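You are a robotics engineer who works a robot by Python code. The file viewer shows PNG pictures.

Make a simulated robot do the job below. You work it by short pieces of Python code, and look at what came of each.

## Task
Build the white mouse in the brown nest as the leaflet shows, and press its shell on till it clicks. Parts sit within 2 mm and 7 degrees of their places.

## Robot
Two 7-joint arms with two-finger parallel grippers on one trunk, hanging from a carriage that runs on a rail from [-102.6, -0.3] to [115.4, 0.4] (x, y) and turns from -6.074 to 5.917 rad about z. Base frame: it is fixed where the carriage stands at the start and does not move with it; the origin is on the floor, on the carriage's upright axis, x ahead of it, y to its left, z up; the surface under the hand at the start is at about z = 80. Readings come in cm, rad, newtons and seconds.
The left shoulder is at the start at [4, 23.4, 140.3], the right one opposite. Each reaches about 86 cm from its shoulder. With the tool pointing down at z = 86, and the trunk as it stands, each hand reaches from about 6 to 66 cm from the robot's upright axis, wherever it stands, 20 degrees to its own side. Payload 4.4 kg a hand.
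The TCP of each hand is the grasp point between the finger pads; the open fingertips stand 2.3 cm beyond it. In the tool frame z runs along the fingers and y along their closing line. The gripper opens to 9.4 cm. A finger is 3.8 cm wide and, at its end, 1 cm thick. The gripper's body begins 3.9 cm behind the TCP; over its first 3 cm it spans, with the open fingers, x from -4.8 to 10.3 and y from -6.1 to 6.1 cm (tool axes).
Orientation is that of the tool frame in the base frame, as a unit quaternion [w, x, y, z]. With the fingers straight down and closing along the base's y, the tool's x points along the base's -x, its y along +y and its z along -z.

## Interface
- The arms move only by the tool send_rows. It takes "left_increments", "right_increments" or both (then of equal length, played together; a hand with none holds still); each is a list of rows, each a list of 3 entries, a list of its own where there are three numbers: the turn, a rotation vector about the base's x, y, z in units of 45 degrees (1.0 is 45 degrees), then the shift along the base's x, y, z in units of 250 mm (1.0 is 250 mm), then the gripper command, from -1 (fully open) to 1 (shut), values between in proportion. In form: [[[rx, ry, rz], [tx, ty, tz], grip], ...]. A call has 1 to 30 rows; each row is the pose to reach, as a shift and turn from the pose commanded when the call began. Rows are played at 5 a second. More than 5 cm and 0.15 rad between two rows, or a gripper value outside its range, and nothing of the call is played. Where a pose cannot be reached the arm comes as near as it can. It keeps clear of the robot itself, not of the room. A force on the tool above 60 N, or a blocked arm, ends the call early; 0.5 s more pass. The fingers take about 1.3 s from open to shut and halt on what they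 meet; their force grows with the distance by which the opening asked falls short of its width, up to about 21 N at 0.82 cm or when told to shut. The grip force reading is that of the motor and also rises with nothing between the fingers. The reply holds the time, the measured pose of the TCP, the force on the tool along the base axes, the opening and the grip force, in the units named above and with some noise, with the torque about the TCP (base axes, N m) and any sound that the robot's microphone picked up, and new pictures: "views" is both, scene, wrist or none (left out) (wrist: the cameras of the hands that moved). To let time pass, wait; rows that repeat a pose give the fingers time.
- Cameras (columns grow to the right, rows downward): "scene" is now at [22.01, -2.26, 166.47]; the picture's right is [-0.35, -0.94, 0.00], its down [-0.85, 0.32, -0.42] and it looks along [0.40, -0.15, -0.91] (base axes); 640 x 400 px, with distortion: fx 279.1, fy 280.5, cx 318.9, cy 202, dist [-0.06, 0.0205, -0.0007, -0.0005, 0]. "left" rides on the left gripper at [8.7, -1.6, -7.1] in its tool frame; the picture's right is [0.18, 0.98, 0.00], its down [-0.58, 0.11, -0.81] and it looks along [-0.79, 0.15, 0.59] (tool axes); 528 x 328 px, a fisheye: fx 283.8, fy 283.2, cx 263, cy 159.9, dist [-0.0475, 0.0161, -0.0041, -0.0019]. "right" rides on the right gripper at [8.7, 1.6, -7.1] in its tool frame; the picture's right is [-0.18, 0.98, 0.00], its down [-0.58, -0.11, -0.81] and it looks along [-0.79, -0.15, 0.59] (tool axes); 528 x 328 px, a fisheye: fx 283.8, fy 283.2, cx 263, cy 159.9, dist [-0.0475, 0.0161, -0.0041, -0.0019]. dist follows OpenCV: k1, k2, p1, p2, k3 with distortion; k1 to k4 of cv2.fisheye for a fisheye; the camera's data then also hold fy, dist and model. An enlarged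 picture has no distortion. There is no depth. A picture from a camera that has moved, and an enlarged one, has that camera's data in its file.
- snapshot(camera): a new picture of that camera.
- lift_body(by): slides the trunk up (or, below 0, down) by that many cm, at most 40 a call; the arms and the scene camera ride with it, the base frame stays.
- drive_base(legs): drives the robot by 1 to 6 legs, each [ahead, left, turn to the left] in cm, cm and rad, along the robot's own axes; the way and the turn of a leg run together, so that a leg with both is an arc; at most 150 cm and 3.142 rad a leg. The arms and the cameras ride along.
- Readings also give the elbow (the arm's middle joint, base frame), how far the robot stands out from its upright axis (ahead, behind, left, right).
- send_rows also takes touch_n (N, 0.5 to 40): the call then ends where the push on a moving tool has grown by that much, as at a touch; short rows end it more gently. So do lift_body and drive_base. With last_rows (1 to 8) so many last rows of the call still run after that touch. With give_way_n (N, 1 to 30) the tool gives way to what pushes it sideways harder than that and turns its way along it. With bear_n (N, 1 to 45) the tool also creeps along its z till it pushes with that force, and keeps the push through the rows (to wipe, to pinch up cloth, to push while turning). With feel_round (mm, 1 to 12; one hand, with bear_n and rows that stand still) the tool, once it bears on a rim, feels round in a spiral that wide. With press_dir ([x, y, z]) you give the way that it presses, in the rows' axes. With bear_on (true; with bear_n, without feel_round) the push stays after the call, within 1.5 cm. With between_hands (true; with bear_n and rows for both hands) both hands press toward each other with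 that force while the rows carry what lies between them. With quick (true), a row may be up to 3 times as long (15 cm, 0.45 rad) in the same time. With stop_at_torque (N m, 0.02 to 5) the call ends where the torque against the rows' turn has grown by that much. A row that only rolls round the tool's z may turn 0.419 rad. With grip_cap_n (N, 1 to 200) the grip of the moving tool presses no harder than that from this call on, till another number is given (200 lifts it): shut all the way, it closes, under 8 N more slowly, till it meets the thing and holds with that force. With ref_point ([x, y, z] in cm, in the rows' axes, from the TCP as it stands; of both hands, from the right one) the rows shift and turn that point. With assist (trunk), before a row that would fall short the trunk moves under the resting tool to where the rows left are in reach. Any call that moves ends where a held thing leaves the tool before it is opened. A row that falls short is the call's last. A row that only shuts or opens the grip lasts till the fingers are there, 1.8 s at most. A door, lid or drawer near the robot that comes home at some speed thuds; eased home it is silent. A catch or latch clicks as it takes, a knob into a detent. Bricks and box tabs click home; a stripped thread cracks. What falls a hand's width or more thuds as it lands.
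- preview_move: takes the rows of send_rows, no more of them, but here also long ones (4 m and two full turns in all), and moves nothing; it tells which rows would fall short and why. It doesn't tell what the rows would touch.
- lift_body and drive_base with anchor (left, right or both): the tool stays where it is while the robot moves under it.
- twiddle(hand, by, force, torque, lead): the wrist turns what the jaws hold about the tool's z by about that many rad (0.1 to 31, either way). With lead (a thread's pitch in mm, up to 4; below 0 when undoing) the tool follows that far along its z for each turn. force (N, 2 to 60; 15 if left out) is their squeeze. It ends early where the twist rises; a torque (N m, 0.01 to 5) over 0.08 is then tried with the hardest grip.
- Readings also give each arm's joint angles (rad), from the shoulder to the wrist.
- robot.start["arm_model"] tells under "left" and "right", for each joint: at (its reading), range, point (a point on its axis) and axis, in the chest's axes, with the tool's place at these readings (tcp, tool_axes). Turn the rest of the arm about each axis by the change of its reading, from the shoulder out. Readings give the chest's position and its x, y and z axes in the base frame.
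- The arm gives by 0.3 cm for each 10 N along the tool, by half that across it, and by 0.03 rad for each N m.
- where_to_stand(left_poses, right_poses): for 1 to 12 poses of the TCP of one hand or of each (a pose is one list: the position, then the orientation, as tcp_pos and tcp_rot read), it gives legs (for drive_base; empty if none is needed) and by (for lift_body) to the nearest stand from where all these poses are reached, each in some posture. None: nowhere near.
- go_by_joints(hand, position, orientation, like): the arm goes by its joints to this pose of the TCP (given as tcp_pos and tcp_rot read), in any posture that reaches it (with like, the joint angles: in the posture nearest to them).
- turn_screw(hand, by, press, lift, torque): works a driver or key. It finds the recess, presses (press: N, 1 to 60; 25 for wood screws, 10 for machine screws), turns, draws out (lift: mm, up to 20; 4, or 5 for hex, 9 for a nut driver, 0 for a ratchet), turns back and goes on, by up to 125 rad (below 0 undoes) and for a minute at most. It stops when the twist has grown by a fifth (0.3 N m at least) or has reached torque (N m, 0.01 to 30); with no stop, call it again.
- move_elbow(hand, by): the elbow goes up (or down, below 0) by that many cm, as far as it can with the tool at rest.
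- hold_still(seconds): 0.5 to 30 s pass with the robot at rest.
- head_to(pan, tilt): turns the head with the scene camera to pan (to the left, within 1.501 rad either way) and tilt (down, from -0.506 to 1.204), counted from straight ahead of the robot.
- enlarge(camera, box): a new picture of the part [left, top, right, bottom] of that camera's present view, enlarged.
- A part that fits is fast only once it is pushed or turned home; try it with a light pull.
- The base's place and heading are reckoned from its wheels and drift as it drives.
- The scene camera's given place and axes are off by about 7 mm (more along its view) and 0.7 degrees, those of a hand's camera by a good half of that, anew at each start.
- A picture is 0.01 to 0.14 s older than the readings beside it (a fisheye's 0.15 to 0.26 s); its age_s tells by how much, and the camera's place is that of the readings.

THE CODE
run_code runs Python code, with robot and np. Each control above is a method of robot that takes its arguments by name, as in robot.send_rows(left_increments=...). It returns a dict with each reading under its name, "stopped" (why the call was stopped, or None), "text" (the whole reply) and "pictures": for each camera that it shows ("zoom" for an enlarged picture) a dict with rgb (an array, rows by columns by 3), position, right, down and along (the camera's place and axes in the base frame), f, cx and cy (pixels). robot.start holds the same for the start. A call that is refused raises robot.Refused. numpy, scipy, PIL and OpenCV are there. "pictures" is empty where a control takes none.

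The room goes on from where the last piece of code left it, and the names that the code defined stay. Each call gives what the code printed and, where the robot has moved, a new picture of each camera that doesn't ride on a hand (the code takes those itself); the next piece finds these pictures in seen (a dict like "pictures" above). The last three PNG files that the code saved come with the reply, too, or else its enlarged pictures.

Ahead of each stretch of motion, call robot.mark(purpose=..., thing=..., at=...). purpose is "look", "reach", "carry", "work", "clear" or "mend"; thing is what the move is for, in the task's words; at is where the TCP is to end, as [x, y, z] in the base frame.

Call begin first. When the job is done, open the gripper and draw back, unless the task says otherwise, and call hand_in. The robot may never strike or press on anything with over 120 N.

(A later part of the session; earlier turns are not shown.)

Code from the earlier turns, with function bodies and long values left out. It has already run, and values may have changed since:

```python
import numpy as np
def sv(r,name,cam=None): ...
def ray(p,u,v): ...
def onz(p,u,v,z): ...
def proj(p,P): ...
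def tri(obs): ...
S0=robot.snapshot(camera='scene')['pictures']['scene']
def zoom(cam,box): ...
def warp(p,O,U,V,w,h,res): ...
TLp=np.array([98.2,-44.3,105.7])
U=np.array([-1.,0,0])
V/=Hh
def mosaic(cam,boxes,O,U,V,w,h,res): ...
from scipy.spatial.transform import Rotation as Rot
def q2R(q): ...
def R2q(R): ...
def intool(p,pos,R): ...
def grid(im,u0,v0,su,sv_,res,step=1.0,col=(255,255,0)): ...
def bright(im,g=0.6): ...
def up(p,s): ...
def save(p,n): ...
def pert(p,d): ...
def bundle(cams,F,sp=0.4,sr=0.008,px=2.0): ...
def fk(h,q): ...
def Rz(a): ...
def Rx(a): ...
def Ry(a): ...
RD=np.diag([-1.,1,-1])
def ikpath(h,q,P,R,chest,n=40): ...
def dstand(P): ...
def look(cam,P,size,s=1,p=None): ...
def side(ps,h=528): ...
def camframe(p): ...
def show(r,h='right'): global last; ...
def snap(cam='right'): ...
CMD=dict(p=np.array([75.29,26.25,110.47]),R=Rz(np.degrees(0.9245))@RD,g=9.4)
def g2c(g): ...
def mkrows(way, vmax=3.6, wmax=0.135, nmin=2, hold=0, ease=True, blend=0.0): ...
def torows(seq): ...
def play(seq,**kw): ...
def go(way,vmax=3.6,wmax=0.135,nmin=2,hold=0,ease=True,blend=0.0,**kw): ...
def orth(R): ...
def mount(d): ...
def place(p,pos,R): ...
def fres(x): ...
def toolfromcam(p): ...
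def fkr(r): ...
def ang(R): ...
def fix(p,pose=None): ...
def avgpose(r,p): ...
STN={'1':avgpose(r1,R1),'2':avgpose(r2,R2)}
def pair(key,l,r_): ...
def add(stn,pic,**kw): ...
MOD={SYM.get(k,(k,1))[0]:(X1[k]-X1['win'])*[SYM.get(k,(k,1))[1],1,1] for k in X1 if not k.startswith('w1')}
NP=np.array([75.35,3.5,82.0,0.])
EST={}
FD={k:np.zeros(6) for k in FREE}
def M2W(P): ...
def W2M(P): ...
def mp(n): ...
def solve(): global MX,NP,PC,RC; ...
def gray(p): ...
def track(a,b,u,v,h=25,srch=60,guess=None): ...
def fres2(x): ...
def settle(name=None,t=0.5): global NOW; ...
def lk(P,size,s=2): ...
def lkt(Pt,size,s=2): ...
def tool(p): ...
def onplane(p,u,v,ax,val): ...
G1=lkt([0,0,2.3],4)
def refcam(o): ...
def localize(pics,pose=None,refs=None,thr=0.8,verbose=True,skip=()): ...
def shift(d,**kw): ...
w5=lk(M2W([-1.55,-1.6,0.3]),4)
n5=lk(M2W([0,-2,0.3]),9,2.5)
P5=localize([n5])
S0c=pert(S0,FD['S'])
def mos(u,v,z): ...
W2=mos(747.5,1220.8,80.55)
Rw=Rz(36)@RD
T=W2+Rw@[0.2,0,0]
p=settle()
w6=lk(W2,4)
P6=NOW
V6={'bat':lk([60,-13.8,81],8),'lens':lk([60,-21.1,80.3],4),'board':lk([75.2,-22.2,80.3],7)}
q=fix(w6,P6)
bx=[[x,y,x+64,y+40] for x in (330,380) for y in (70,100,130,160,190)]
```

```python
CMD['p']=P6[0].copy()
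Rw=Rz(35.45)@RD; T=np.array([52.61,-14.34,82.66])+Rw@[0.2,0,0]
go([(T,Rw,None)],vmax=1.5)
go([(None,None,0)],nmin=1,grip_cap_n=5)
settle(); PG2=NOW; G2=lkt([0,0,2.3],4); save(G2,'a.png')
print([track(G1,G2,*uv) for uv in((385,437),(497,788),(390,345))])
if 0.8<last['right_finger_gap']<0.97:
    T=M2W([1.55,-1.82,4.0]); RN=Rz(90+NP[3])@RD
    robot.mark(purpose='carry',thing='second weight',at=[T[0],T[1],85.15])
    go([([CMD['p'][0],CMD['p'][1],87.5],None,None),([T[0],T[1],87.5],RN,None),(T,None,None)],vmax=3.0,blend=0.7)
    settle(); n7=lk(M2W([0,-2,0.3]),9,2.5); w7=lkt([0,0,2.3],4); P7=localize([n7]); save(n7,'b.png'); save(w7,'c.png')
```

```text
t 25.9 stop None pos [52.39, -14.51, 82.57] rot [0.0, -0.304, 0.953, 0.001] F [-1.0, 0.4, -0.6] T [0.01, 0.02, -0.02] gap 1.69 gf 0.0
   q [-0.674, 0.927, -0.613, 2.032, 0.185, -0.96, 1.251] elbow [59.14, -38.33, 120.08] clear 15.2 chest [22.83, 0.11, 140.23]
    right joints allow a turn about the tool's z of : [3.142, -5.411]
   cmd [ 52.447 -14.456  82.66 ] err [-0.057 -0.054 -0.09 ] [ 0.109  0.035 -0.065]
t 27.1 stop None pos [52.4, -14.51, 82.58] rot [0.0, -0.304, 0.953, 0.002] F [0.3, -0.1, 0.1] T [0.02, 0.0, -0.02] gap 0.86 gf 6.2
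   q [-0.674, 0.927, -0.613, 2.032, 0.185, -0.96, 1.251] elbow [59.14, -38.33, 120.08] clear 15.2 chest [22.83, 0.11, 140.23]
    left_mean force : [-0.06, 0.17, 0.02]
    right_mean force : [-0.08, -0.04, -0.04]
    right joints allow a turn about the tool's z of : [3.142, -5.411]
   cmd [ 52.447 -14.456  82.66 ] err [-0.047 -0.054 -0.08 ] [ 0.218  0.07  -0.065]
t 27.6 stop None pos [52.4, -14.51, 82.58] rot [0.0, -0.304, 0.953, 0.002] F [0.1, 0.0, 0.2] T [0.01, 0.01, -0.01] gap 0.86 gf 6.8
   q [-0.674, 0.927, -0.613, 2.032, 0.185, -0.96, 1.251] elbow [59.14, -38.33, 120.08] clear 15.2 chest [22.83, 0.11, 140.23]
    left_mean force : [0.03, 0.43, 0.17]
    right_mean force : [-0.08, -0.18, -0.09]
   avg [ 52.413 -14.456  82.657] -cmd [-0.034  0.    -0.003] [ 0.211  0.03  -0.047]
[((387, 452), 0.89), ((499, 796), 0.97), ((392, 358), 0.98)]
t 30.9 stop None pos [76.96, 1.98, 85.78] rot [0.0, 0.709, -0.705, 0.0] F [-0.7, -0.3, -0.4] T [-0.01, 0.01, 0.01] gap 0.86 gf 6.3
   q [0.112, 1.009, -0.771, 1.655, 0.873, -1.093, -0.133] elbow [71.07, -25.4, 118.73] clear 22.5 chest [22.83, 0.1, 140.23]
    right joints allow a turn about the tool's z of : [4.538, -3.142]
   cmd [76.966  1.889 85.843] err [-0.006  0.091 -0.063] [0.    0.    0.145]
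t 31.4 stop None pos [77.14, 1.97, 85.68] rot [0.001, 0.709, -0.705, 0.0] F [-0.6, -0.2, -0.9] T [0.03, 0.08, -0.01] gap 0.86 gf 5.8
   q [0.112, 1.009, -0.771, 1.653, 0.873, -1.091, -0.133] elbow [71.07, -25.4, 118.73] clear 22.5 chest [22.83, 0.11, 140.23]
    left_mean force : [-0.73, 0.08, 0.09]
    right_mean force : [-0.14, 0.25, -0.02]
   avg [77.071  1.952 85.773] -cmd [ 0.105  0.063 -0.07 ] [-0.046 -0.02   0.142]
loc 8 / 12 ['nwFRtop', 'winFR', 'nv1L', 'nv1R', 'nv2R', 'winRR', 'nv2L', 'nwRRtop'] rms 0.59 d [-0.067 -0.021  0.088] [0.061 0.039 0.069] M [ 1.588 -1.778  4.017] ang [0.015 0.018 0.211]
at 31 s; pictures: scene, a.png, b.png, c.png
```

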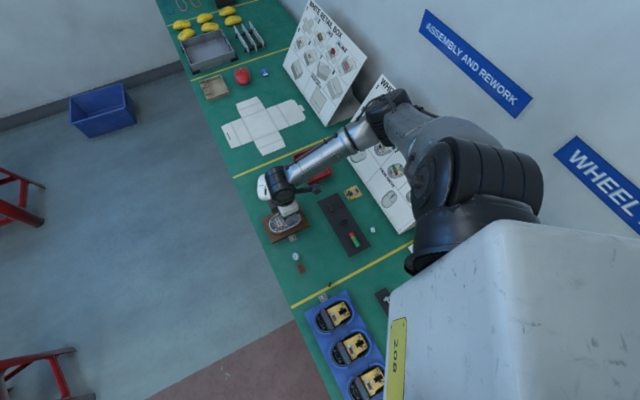

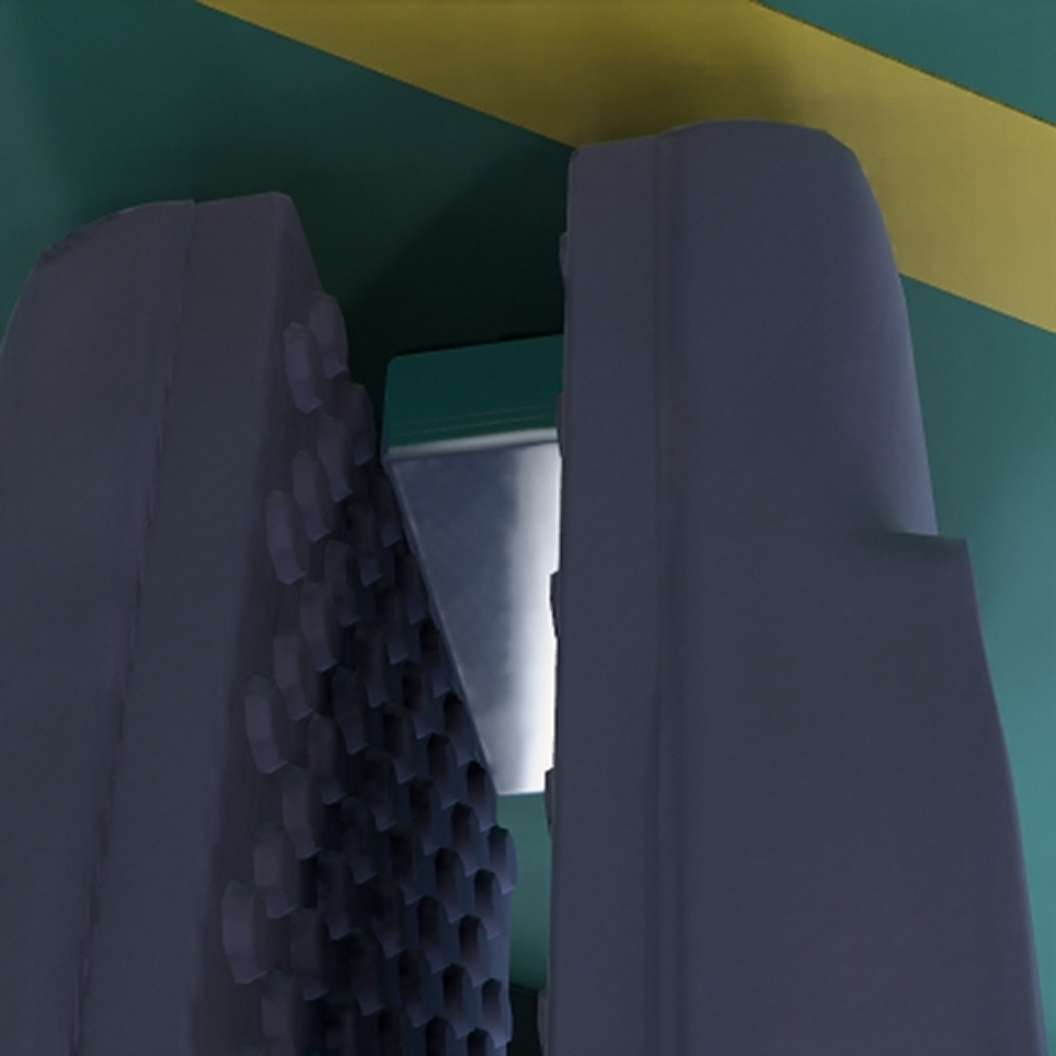

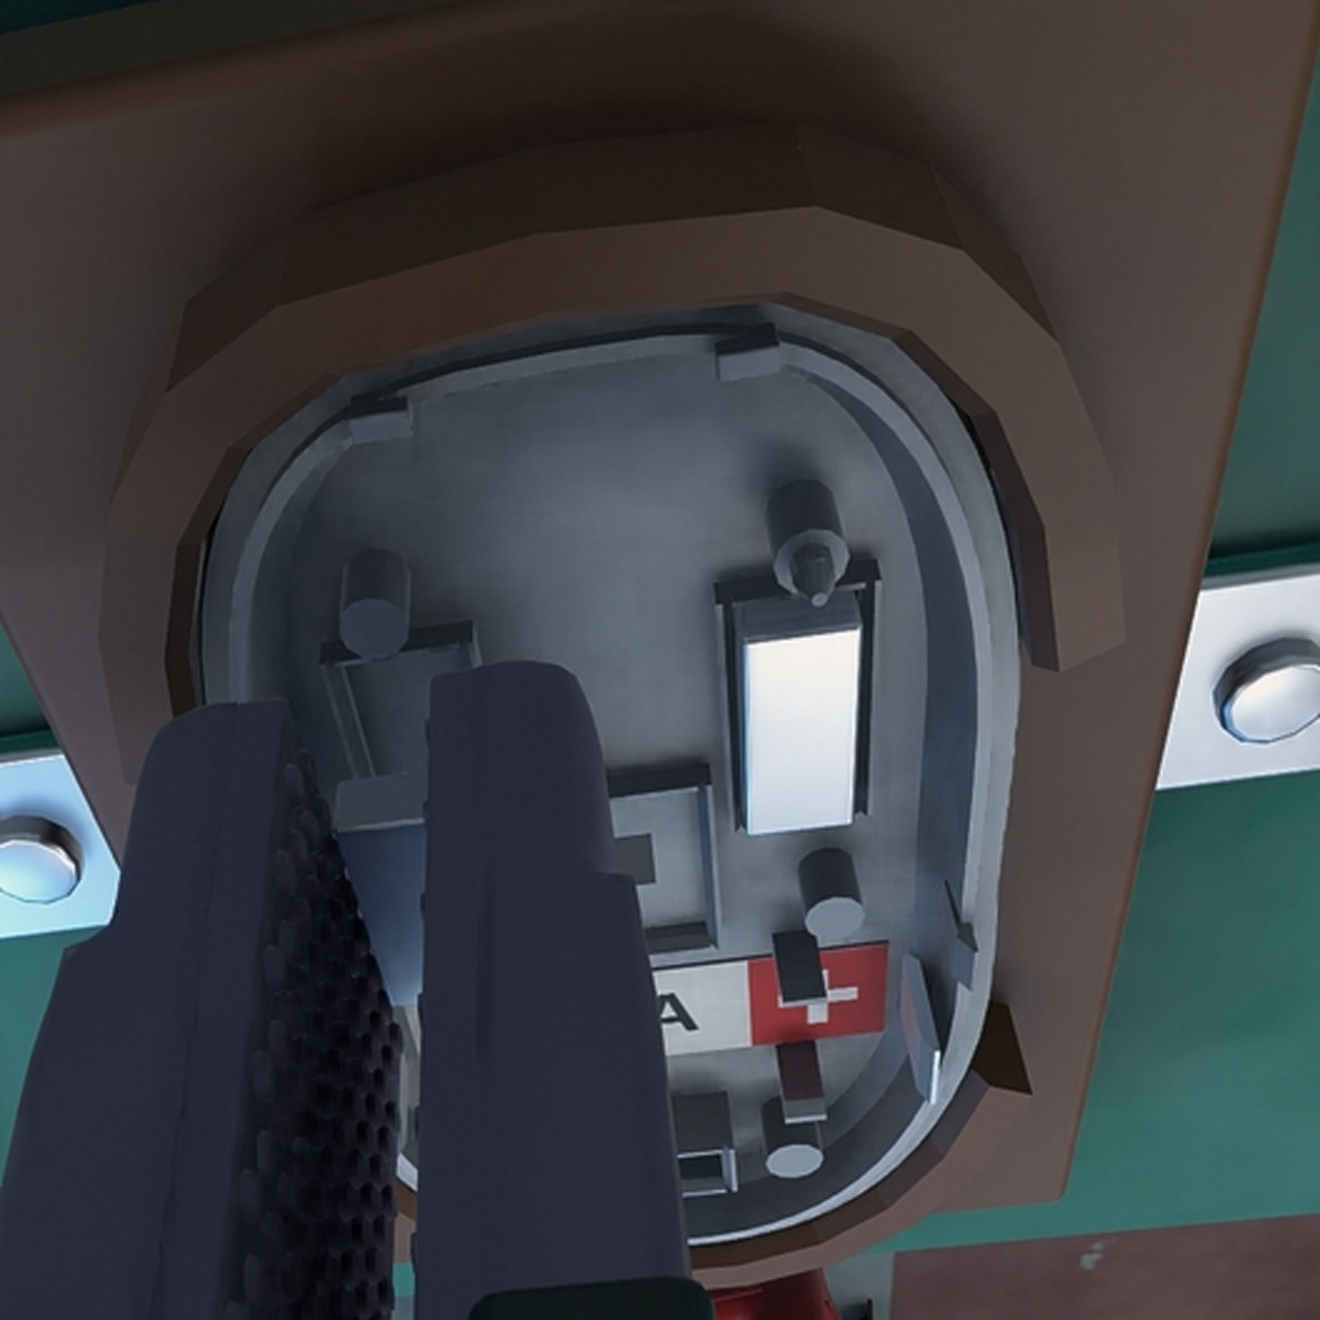

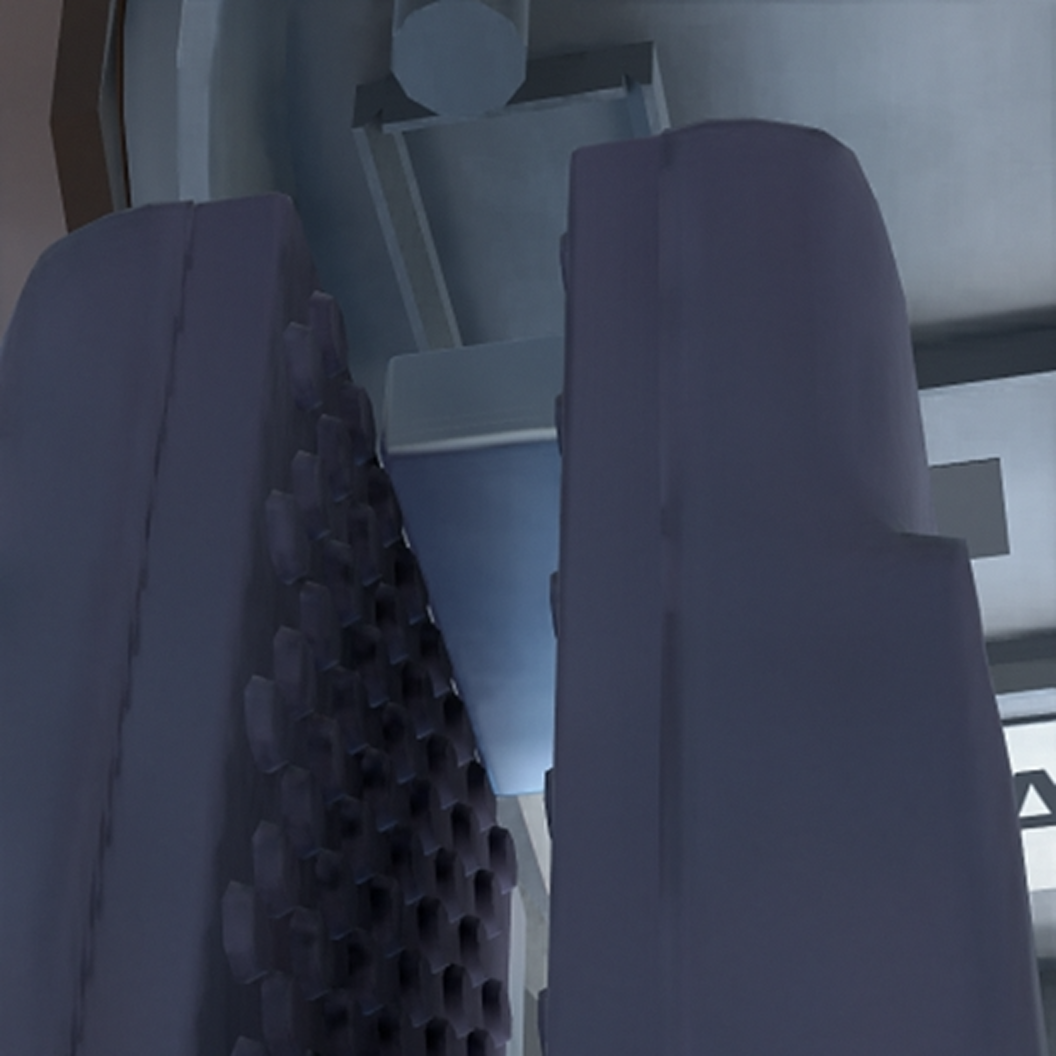

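```python
STN['7']=NOW
add('7',n7,postFL=(374,627),pinFR=(819,599),aFL=(319,666),aFR=(474,639),bFL=(714,604),bFR=(882,578),bRL=(735,830),bRR=(871,813),postRR=(834,916),bpostR=(794,1160),lFR=(711,782),lRR=(718,949),winFR=(651,833),winRR=(655,882),nv1L=(535,235),nv1R=(816,206),nv2R=(966,250),nv3R=(1058,348),nv2L=(275,305),nv3L=(165,393),nwFRtop=(1126,641),nwFRin=(1059,671),nwRRtop=(1032,1094),nwRRbot=(1008,1005),ctR_f=(937,1051),ctR_r=(933,1101),dFR=(735,1145),dRR=(735,1193),clRo=(826,1003),clRi=(783,1007))
solve()
for k in ('postF','postR','pinFR','pinRL','wRo','wFo','wFi','wRi','lF','lR','dF','dR','clo','cli','ctf','ctr','nwFRtop','nwFRin','nwFLtop','nwRRtop'): print(k,MOD[k])
t,R=EST['7']; print(W2M(t),W2M(t+R@[-0.21,0,2.6]))
shift(M2W([1.55,-1.84,3.29])-t,vmax=0.5)
settle(); n8=lk(M2W([0,-2,0.3]),9,2.5); w8=lkt([0.5,0,2.6],4)
t,R=localize([n8,w8],refs=['7']); c=W2M(t+R@[-0.21,0,2.6]); print(c); save(bright(w8['rgb']),'a.png')
```

```text
S rms 1.9 [('pinFR', [-6.0, -2.0]), ('aFR', [2.0, 6.0])]
R rms 1.7 [('lFL', [-5.0, 3.0]), ('bFR', [0.0, 6.0])]
L rms 2.3 [('lFL', [7.0, 0.0]), ('aFR', [-3.0, -7.0])]
1 rms 1.2 []
2b rms 1.2 []
S1 rms 1.5 [('bFR', [3.0, 5.0])]
3 rms 1.9 [('shFR', [-0.0, 5.0]), ('bFR', [-6.0, 1.0]), ('nv3R', [0.0, 6.0])]
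3 rms 2.3 []
7 rms 1.3 []
2b [68.738 -0.872 84.587] [ 0.037  0.018 -0.025] [-0.03   0.038  0.052]
3 [73.851  1.703 85.859] [ 0.    -0.018 -0.027] [-0.007 -0.003 -0.018]
7 [77.037  1.947 85.824] [-0.034 -0.005  0.052] [ 0.044  0.007 -0.015]
NP [75.445  3.742 81.779  0.201] mount [-0.302  0.338  0.527] [ 0.111  0.017 -0.439]
postF [ 1.604 -3.285  0.583]
postR [1.812 0.391 0.608]
pinFR [-1.61  -3.302  1.061]
pinRL [1.786 0.341 1.102]
wRo [ 2.13  -0.47   0.246]
wFo [ 2.169 -2.783  0.219]
wFi [ 0.942 -2.782  0.206]
wRi [ 0.975 -0.455  0.234]
lF [ 0.803 -1.018  0.216]
lR [0.78  0.994 0.249]
dF [0.745 3.533 0.769]
dR [0.745 4.305 0.793]
clo [1.69  1.147 0.913]
cli [1.301 1.213 0.866]
ctf [2.691 1.697 1.21 ]
ctr [2.688 2.499 1.216]
nwFRtop [-3.81  -2.453  0.899]
nwFRin [-3.364 -2.266  0.908]
nwFLtop [ 3.321 -2.315  0.973]
nwRRtop [-3.716  2.91   0.925]
[ 1.585 -1.8    4.046] [ 1.586 -1.59   1.446]
t 32.6 stop None pos [76.93, 1.97, 85.17] rot [0.001, 0.709, -0.705, 0.0] F [0.1, 0.2, -0.2] T [-0.01, 0.0, -0.01] gap 0.86 gf 5.9
   q [0.112, 0.995, -0.775, 1.634, 0.867, -1.082, -0.138] elbow [71.02, -24.93, 118.24] clear 22.7 chest [22.83, 0.1, 140.23]
    right joints allow a turn about the tool's z of : [4.538, -3.142]
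   cmd [76.93   1.849 85.087] err [-0.     0.121  0.083] [-0.081  0.081  0.145]
t 33.1 stop None pos [76.9, 1.98, 85.15] rot [0.001, 0.709, -0.705, 0.0] F [-0.2, -0.5, -0.1] T [0.01, 0.01, -0.02] gap 0.86 gf 6.0
   q [0.112, 0.995, -0.775, 1.634, 0.866, -1.082, -0.138] elbow [71.02, -24.93, 118.24] clear 22.7 chest [22.83, 0.11, 140.23]
    left_mean force : [-0.15, -0.28, 0.2]
    right_mean force : [-0.24, 0.02, 0.17]
   avg [76.95   1.962 85.198] -cmd [0.019 0.113 0.111] [-0.036 -0.012  0.141]
loc 24 / 27 ['pinFR', 'bFL', 'bFR', 'bRL', 'bRR', 'postRR', 'bpostR', 'lFR', 'lRR', 'nv1L', 'nv1R', 'nv2R', 'nv3R', 'nv2L', 'nv3L', 'nwFRtop', 'nwFRin', 'nwRRtop', 'nwRRbot', 'ctR_f', 'ctR_r', 'dFR', 'dRR', 'clRi'] rms 0.40 d [-0.011  0.032 -0.038] [ 0.025  0.029 -0.041] M [ 1.487 -1.753  3.382] ang [-0.011  0.018  0.099]
[ 1.486 -1.543  0.781]
at 33 s; pictures: scene, a.png
```

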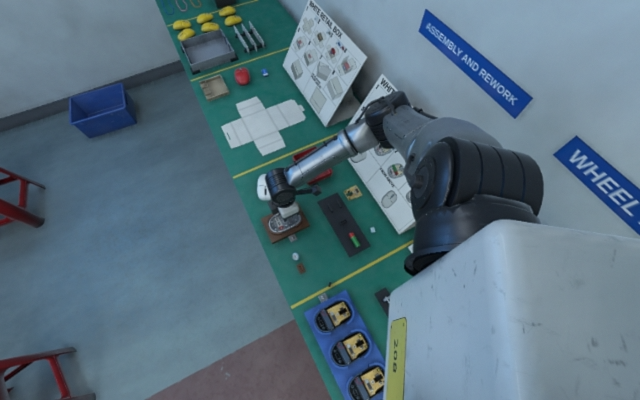

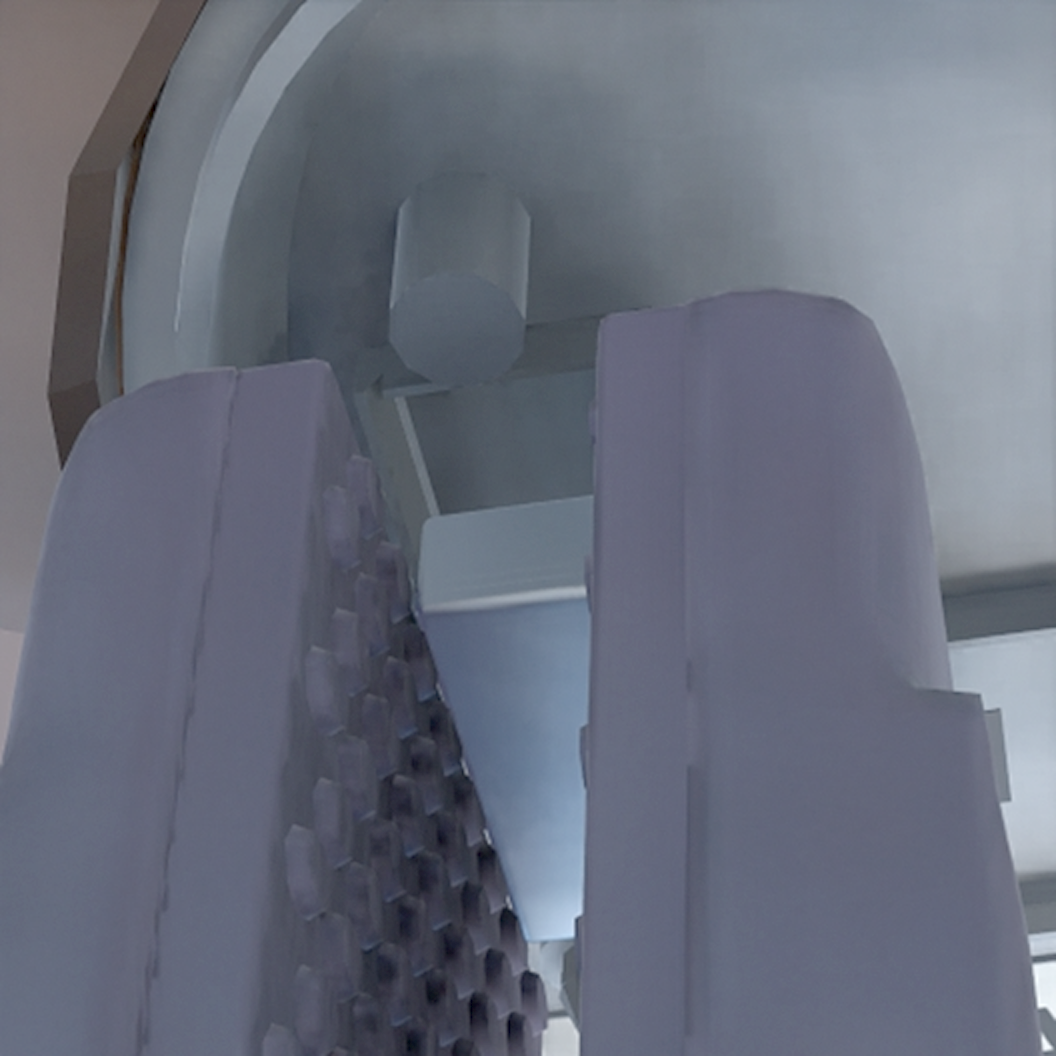

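```python
shift([0.07,-0.1,-0.08],nmin=1)
settle(); n8=lk(M2W([0,-2,0.3]),9,2.5); w8=lkt([0.5,0,2.6],4)
t,R=localize([n8,w8],refs=['7']); c=W2M(t+R@[-0.21,0,2.6]); print(c); save(bright(w8['rgb']),'a.png')
if abs(c[0]-1.56)<0.06 and abs(c[1]+1.62)<0.06:
    robot.mark(purpose='clear',thing='second weight',at=list(CMD['p']+[0,0,2.5]))
    go([(None,None,1.35)],nmin=1,hold=1)
    shift([0,0,2.5],vmax=1.5)
    settle(); n9=lk(M2W([0,-2,0.3]),9,2.5); P9=localize([n9],refs=['7']); save(n9,'b.png')
```

```text
t 33.6 stop None pos [77.07, 1.71, 84.93] rot [0.001, 0.709, -0.705, 0.0] F [0.8, -1.2, -0.2] T [0.01, 0.01, -0.01] gap 0.86 gf 6.4
   q [0.108, 0.995, -0.775, 1.63, 0.867, -1.077, -0.141] elbow [71.02, -24.93, 118.24] clear 22.7 chest [22.83, 0.11, 140.23]
    right joints allow a turn about the tool's z of : [4.538, -3.142]
   cmd [77.     1.749 85.007] err [ 0.07  -0.039 -0.077] [-0.081  0.081  0.145]
t 34.1 stop None pos [77.07, 1.71, 84.93] rot [0.001, 0.709, -0.705, 0.0] F [-0.6, -0.6, -0.1] T [-0.02, 0.01, -0.03] gap 0.86 gf 6.3
   q [0.108, 0.995, -0.777, 1.63, 0.867, -1.077, -0.141] elbow [71.02, -24.93, 118.24] clear 22.7 chest [22.83, 0.11, 140.23]
    left_mean force : [-0.23, 0.1, 0.19]
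    right_mean force : [-0.26, -0.03, 0.08]
   avg [76.94   1.715 84.957] -cmd [-0.06  -0.034 -0.051] [-0.068  0.077  0.141]
loc 21 / 24 ['bFL', 'bFR', 'bRL', 'bRR', 'postRR', 'bpostR', 'lFR', 'lRR', 'nv1L', 'nv1R', 'nv2R', 'nv3R', 'nv2L', 'nv3L', 'nwFRtop', 'nwFRin', 'nwRRtop', 'ctR_f', 'dFR', 'dRR', 'clRi'] rms 0.38 d [0.053 0.099 0.049] [ 0.036 -0.042 -0.047] M [ 1.541 -1.933  3.227] ang [-0.032  0.035  0.094]
[ 1.54  -1.724  0.627]
at 34 s; pictures: scene, a.png
```

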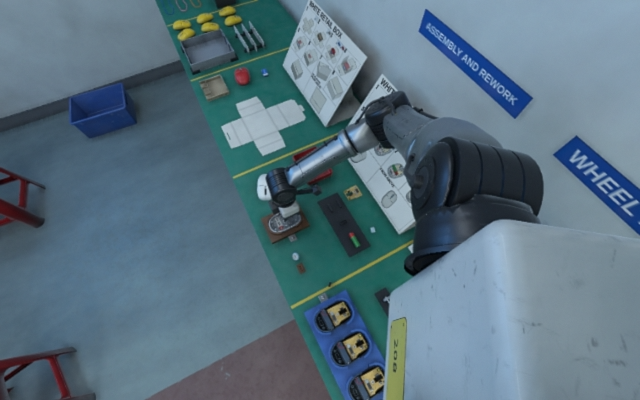

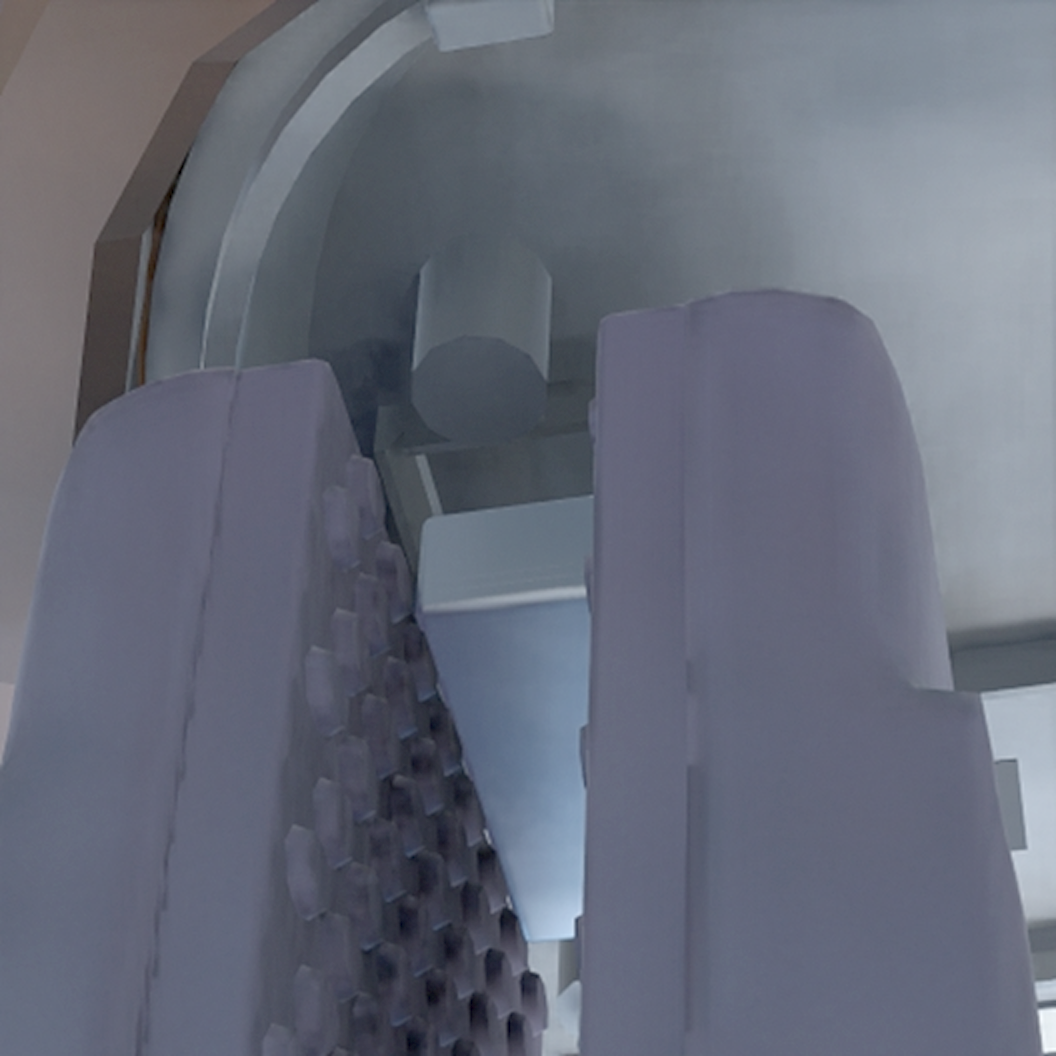

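```python
def trim(dx,dy,L=18.8,**kw):
    W=CMD['p']-CMD['R']@[0,0,16.2]; a=CMD['R']@[0,0,L]; d=np.array([dx,dy,0.]); d[2]=-(a[0]*dx+a[1]*dy)/a[2]
    Q=Rot.from_rotvec(np.cross(a,d)/L**2).as_matrix()
    return go([(W+Q@(CMD['p']-W),Q@CMD['R'],None)],nmin=1,**kw)
trim(0.015,0.1)
settle(); n8=lk(M2W([0,-2,0.3]),9,2.5); w8=lkt([0.5,0,2.6],4)
t,R=localize([n8,w8],refs=['7']); c=W2M(t+R@[-0.21,0,2.6]); print(c); save(bright(w8['rgb']),'a.png')
if abs(c[0]-1.56)<0.06 and abs(c[1]+1.62)<0.06:
    robot.mark(purpose='clear',thing='second weight',at=list(CMD['p']+[0,0,2.5]))
    go([(None,None,1.25)],nmin=1,hold=1)
    shift([0,0,2.5],vmax=1.5)
    settle(); n9=lk(M2W([0,-2,0.3]),9,2.5); P9=localize([n9],refs=['7']); save(n9,'b.png')
```

```text
t 34.7 stop None pos [76.87, 1.91, 84.96] rot [-0.004, 0.709, -0.705, -0.001] F [0.4, -0.5, -1.0] T [0.01, -0.03, 0.0] gap 0.86 gf 6.8
   q [0.106, 0.995, -0.775, 1.632, 0.86, -1.07, -0.136] elbow [70.87, -25.27, 118.26] clear 22.4 chest [22.83, 0.11, 140.23]
    right joints allow a turn about the tool's z of : [4.538, -3.142]
   cmd [77.013  1.835 85.008] err [-0.143  0.075 -0.048] [ 0.101 -0.197  0.144]
t 35.2 stop None pos [76.87, 1.89, 84.97] rot [-0.004, 0.709, -0.705, -0.001] F [0.7, 0.1, -0.6] T [0.01, 0.01, 0.03] gap 0.86 gf 6.4
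   q [0.106, 0.995, -0.775, 1.632, 0.86, -1.07, -0.136] elbow [70.87, -25.27, 118.26] clear 22.4 chest [22.83, 0.11, 140.23]
    left_mean force : [0.15, -0.14, -0.3]
    right_mean force : [-0.01, 0.22, -0.68]
   avg [76.923  1.913 84.994] -cmd [-0.09   0.078 -0.014] [ 0.084 -0.195  0.096]
loc 22 / 24 ['bFL', 'bFR', 'bRL', 'bRR', 'postRR', 'bpostR', 'lFR', 'lRR', 'nv1L', 'nv1R', 'nv2R', 'nv3R', 'nv2L', 'nv3L', 'nwFRtop', 'nwFRin', 'nwRRtop', 'nwRRbot', 'ctR_f', 'dFR', 'dRR', 'clRi'] rms 0.52 d [0.025 0.033 0.015] [ 0.017 -0.02   0.007] M [ 1.496 -1.801  3.23 ] ang [ 0.102 -0.215  0.103]
[ 1.508 -1.573  0.631]
t 36.0 stop None pos [76.83, 1.86, 84.9] rot [-0.004, 0.709, -0.705, -0.001] F [-1.7, -0.4, 0.1] T [0.02, 0.04, -0.03] gap 1.21 gf 0.0
   q [0.105, 0.995, -0.775, 1.634, 0.86, -1.07, -0.136] elbow [70.87, -25.27, 118.26] clear 22.4 chest [22.81, 0.11, 140.23]
    left_mean force : [0.18, 0.01, 0.12]
    right_mean force : [-0.56, 0.03, 0.66]
    right joints allow a turn about the tool's z of : [4.538, -3.142]
   cmd [77.013  1.835 85.008] err [-0.183  0.025 -0.108] [ 0.101 -0.197  0.144]
t 37.2 stop None pos [77.07, 1.93, 87.45] rot [-0.005, 0.709, -0.705, -0.001] F [-0.2, 0.3, 0.4] T [-0.02, 0.02, 0.02] gap 1.24 gf 0.1
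   q [0.105, 1.042, -0.757, 1.709, 0.883, -1.107, -0.11] elbow [71.51, -26.31, 120.01] clear 22.6 chest [22.83, 0.11, 140.23]
    right joints allow a turn about the tool's z of : [4.538, -3.142]
   cmd [77.013  1.835 87.508] err [ 0.057  0.095 -0.058] [ 0.182 -0.278  0.144]
t 37.7 stop None pos [77.07, 1.92, 87.42] rot [-0.004, 0.709, -0.705, -0.001] F [-0.1, 0.2, -0.5] T [-0.01, 0.02, 0.01] gap 1.24 gf 0.2
   q [0.105, 1.042, -0.757, 1.707, 0.883, -1.107, -0.11] elbow [71.7, -25.89, 119.91] clear 22.8 chest [22.83, 0.11, 140.23]
    left_mean force : [-0.02, 0.19, 0.07]
    right_mean force : [-0.02, -0.01, -0.12]
   avg [77.056  1.949 87.522] -cmd [0.043 0.113 0.014] [ 0.083 -0.189  0.132]
loc 24 / 25 ['aFR', 'bFL', 'bFR', 'bRL', 'bRR', 'postRR', 'bpostR', 'lFR', 'lRR', 'winFR', 'winRR', 'nv1L', 'nv1R', 'nv2R', 'nv3R', 'nv2L', 'nv3L', 'nwFRtop', 'nwFRin', 'nwRRtop', 'nwRRbot', 'ctR_f', 'dFR', 'dRR'] rms 0.60 d [0.006 0.015 0.059] [ 0.024 -0.047 -0.015] M [ 1.611 -1.784  5.802] ang [ 0.107 -0.236  0.117]
at 38 s; pictures: scene, a.png, b.png
```

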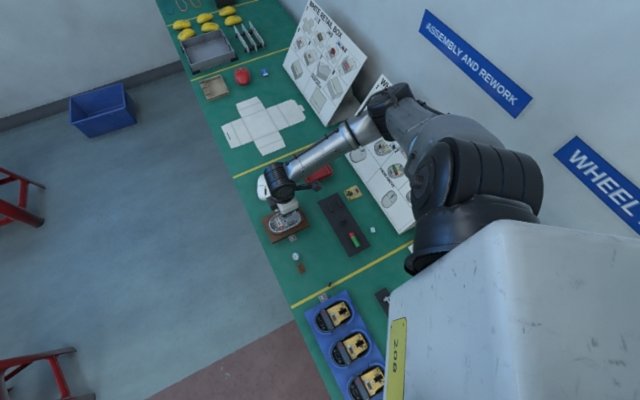

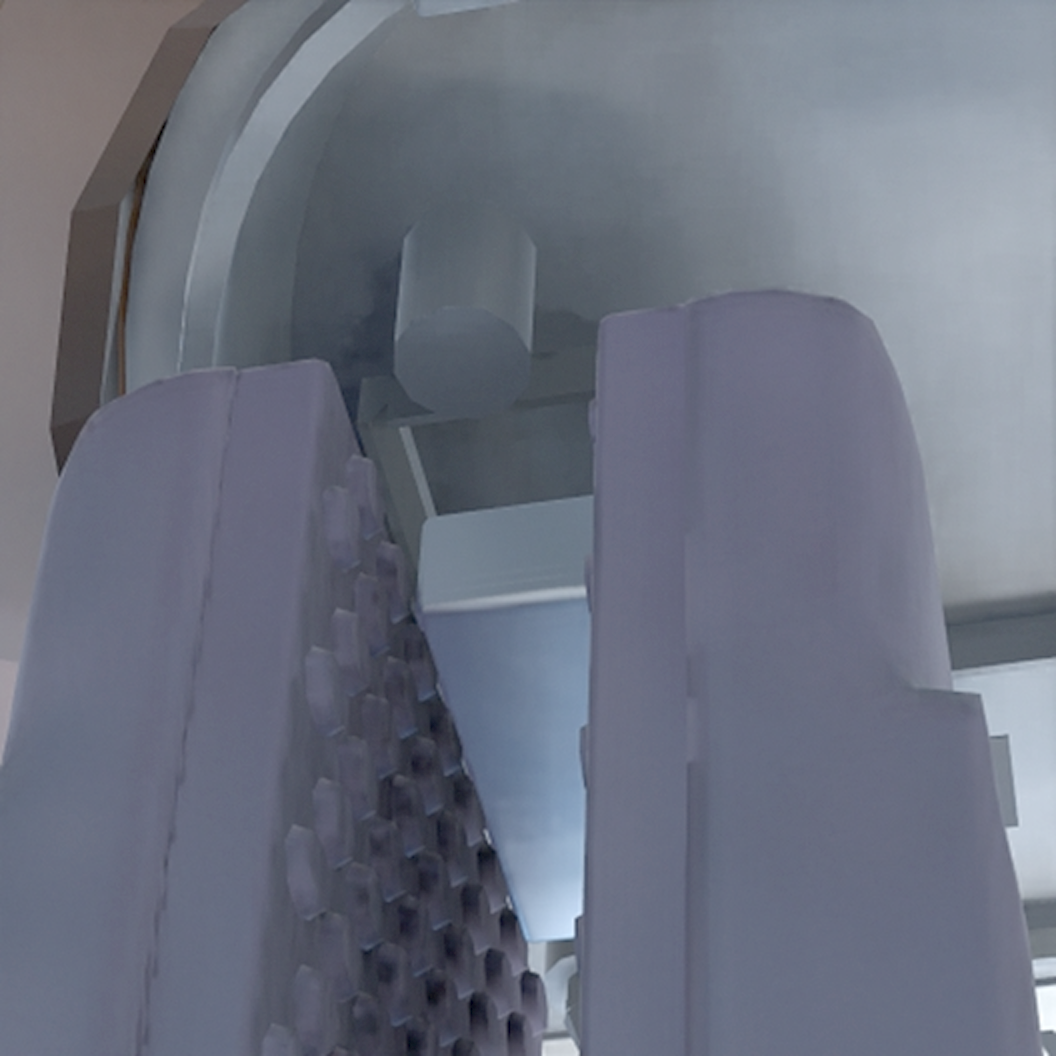

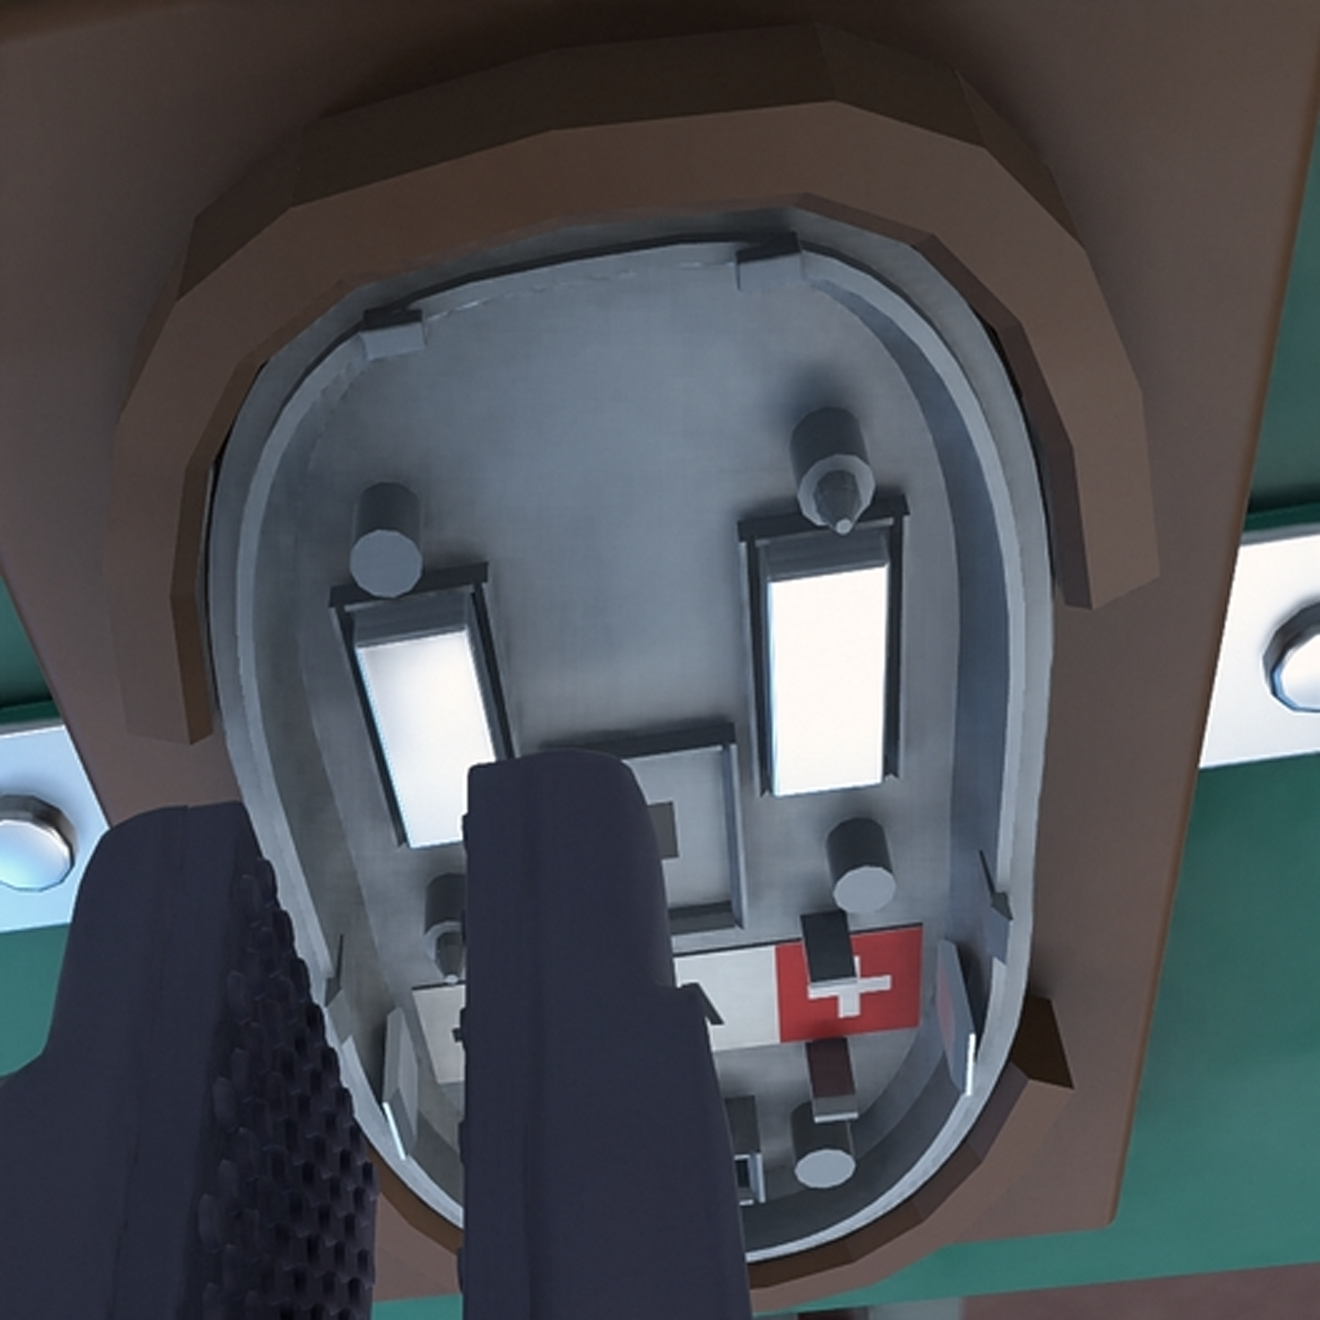

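```python
q=fix(n9,P9); print([W2M(onz(q,*uv,NP[2]+0.49)) for uv in((356,649),(468,630),(409,848),(767,582),(888,563),(883,785),(774,796))])
ln=fix(up(V6['lens'],.75),P6); TZ=80.05
B=[onz(ln,*uv,TZ) for uv in((438,276),(645,374))]; print(B)
for h in (0.25,0.3,0.35,0.4):
    C=np.array([onz(ln,*uv,TZ+h) for uv in((423,315),(630,413),(524,531),(322,440))]); print(h,C[0],C[1],C.mean(0),[round(np.linalg.norm(C[i]-C[(i+1)%4]),3) for i in range(4)],np.degrees(np.arctan2(*(C[0]-C[1]+C[3]-C[2])[1::-1])))
for h in (0.45,0.5,0.55,0.6):
    C=np.array([onz(ln,*uv,TZ+h) for uv in((438,388),(558,447),(497,517),(373,458))]); print(h,C.mean(0),[round(np.linalg.norm(C[i]-C[(i+1)%4]),3) for i in range(4)])
save(bright(up(V6['lens'],2)['rgb'][600:1600,700:1900],0.8),'a.png')
```

```text
[array([ 1.996, -2.574,  0.49 ]), array([ 1.126, -2.587,  0.49 ]), array([ 1.993, -0.631,  0.49 ]), array([-1.109, -2.599,  0.49 ]), array([-1.982, -2.6  ,  0.49 ]), array([-1.964, -0.607,  0.49 ]), array([-1.082, -0.648,  0.49 ])]
[array([ 58.94 , -21.164,  80.05 ]), array([ 59.343, -19.957,  80.05 ])]
0.25 [ 59.032 -21.167  80.3  ] [ 59.452 -19.969  80.3  ] [ 60.044 -20.852  80.3  ] [np.float64(1.27), np.float64(1.716), np.float64(1.295), np.float64(1.687)] -109.98965191587112
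0.3 [ 58.965 -21.152  80.35 ] [ 59.384 -19.959  80.35 ] [ 59.973 -20.838  80.35 ] [np.float64(1.264), np.float64(1.708), np.float64(1.289), np.float64(1.68)] -109.98965191587106
0.35 [ 58.899 -21.137  80.4  ] [ 59.316 -19.95   80.4  ] [ 59.902 -20.824  80.4  ] [np.float64(1.258), np.float64(1.701), np.float64(1.283), np.float64(1.672)] -109.98965191587105
0.4 [ 58.832 -21.122  80.45 ] [ 59.247 -19.94   80.45 ] [ 59.831 -20.811  80.45 ] [np.float64(1.253), np.float64(1.693), np.float64(1.277), np.float64(1.664)] -109.98965191587122
0.45 [ 60.063 -20.841  80.5  ] [np.float64(0.752), np.float64(1.006), np.float64(0.796), np.float64(0.996)]
0.5 [ 59.99  -20.827  80.55 ] [np.float64(0.749), np.float64(1.002), np.float64(0.792), np.float64(0.991)]
0.55 [ 59.918 -20.813  80.6  ] [np.float64(0.745), np.float64(0.997), np.float64(0.789), np.float64(0.986)]
0.6 [ 59.845 -20.799  80.65 ] [np.float64(0.742), np.float64(0.992), np.float64(0.785), np.float64(0.982)]
at 38 s; pictures: a.png
```

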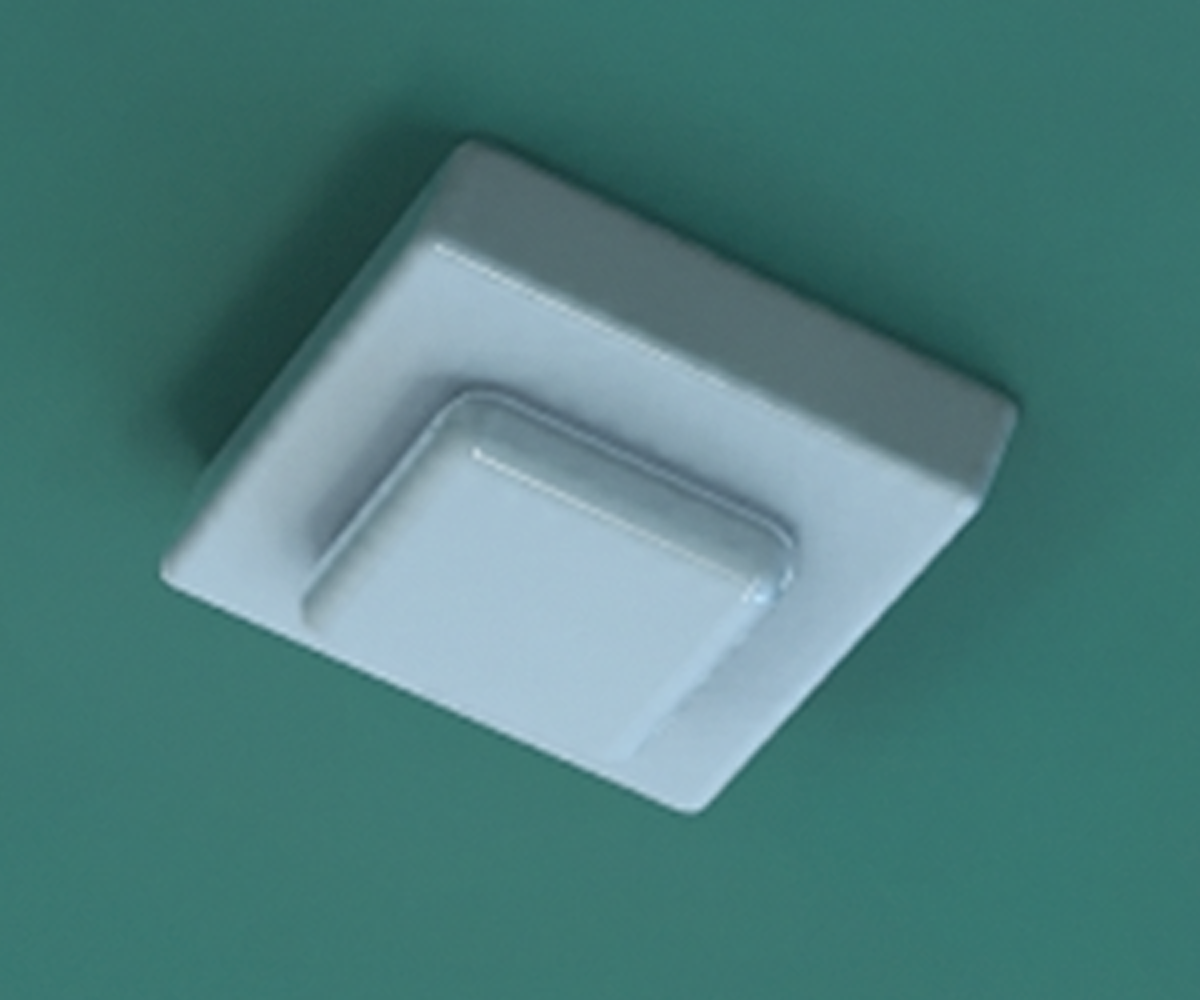

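```python
CMD['p']=P9[0].copy()
LC=np.array([59.93,-20.83,80.4]); Rw=Rz(160)@RD; T=LC+Rw@[1.0,0,0]; T[2]=88
robot.mark(purpose='reach',thing='lens',at=[T[0],T[1],82.75])
go([(T,Rw,1.24)])
p=settle(); save(p,'a.png'); l10=lk(LC,4); save(l10,'b.png'); P10=NOW
V10={'bat':lk([60,-13.6,81],8)}; save(V10['bat'],'c.png')
```

```text
t 40.6 stop None pos [60.87, -21.34, 88.0] rot [-0.001, 0.985, -0.174, 0.002] F [1.2, -0.8, -0.1] T [0.01, 0.01, -0.01] gap 1.24 gf 0.0
   q [-0.419, 1.415, -1.054, 2.073, 0.145, -0.653, -0.487] elbow [71.99, -34.29, 131.82] clear 27.6 chest [22.84, 0.11, 140.23]
    right joints allow a turn about the tool's z of : [5.585, -2.618]
   cmd [ 60.87  -21.172  88.   ] err [ 0.    -0.168  0.   ] [ 0.073 -0.246 -0.036]
t 41.1 stop None pos [60.89, -21.32, 88.0] rot [-0.001, 0.985, -0.174, 0.002] F [-0.4, 0.1, 0.0] T [0.0, 0.02, 0.0] gap 1.24 gf 0.2
   q [-0.419, 1.415, -1.054, 2.073, 0.147, -0.653, -0.487] elbow [71.99, -34.29, 131.82] clear 27.6 chest [22.83, 0.11, 140.23]
    left_mean force : [-0.23, 0.12, 0.06]
    right_mean force : [0.42, -0.07, -0.2]
   avg [ 60.85  -21.264  87.919] -cmd [-0.02  -0.092 -0.081] [ 0.08  -0.25  -0.133]
at 41 s; pictures: scene, a.png, b.png, c.png
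```

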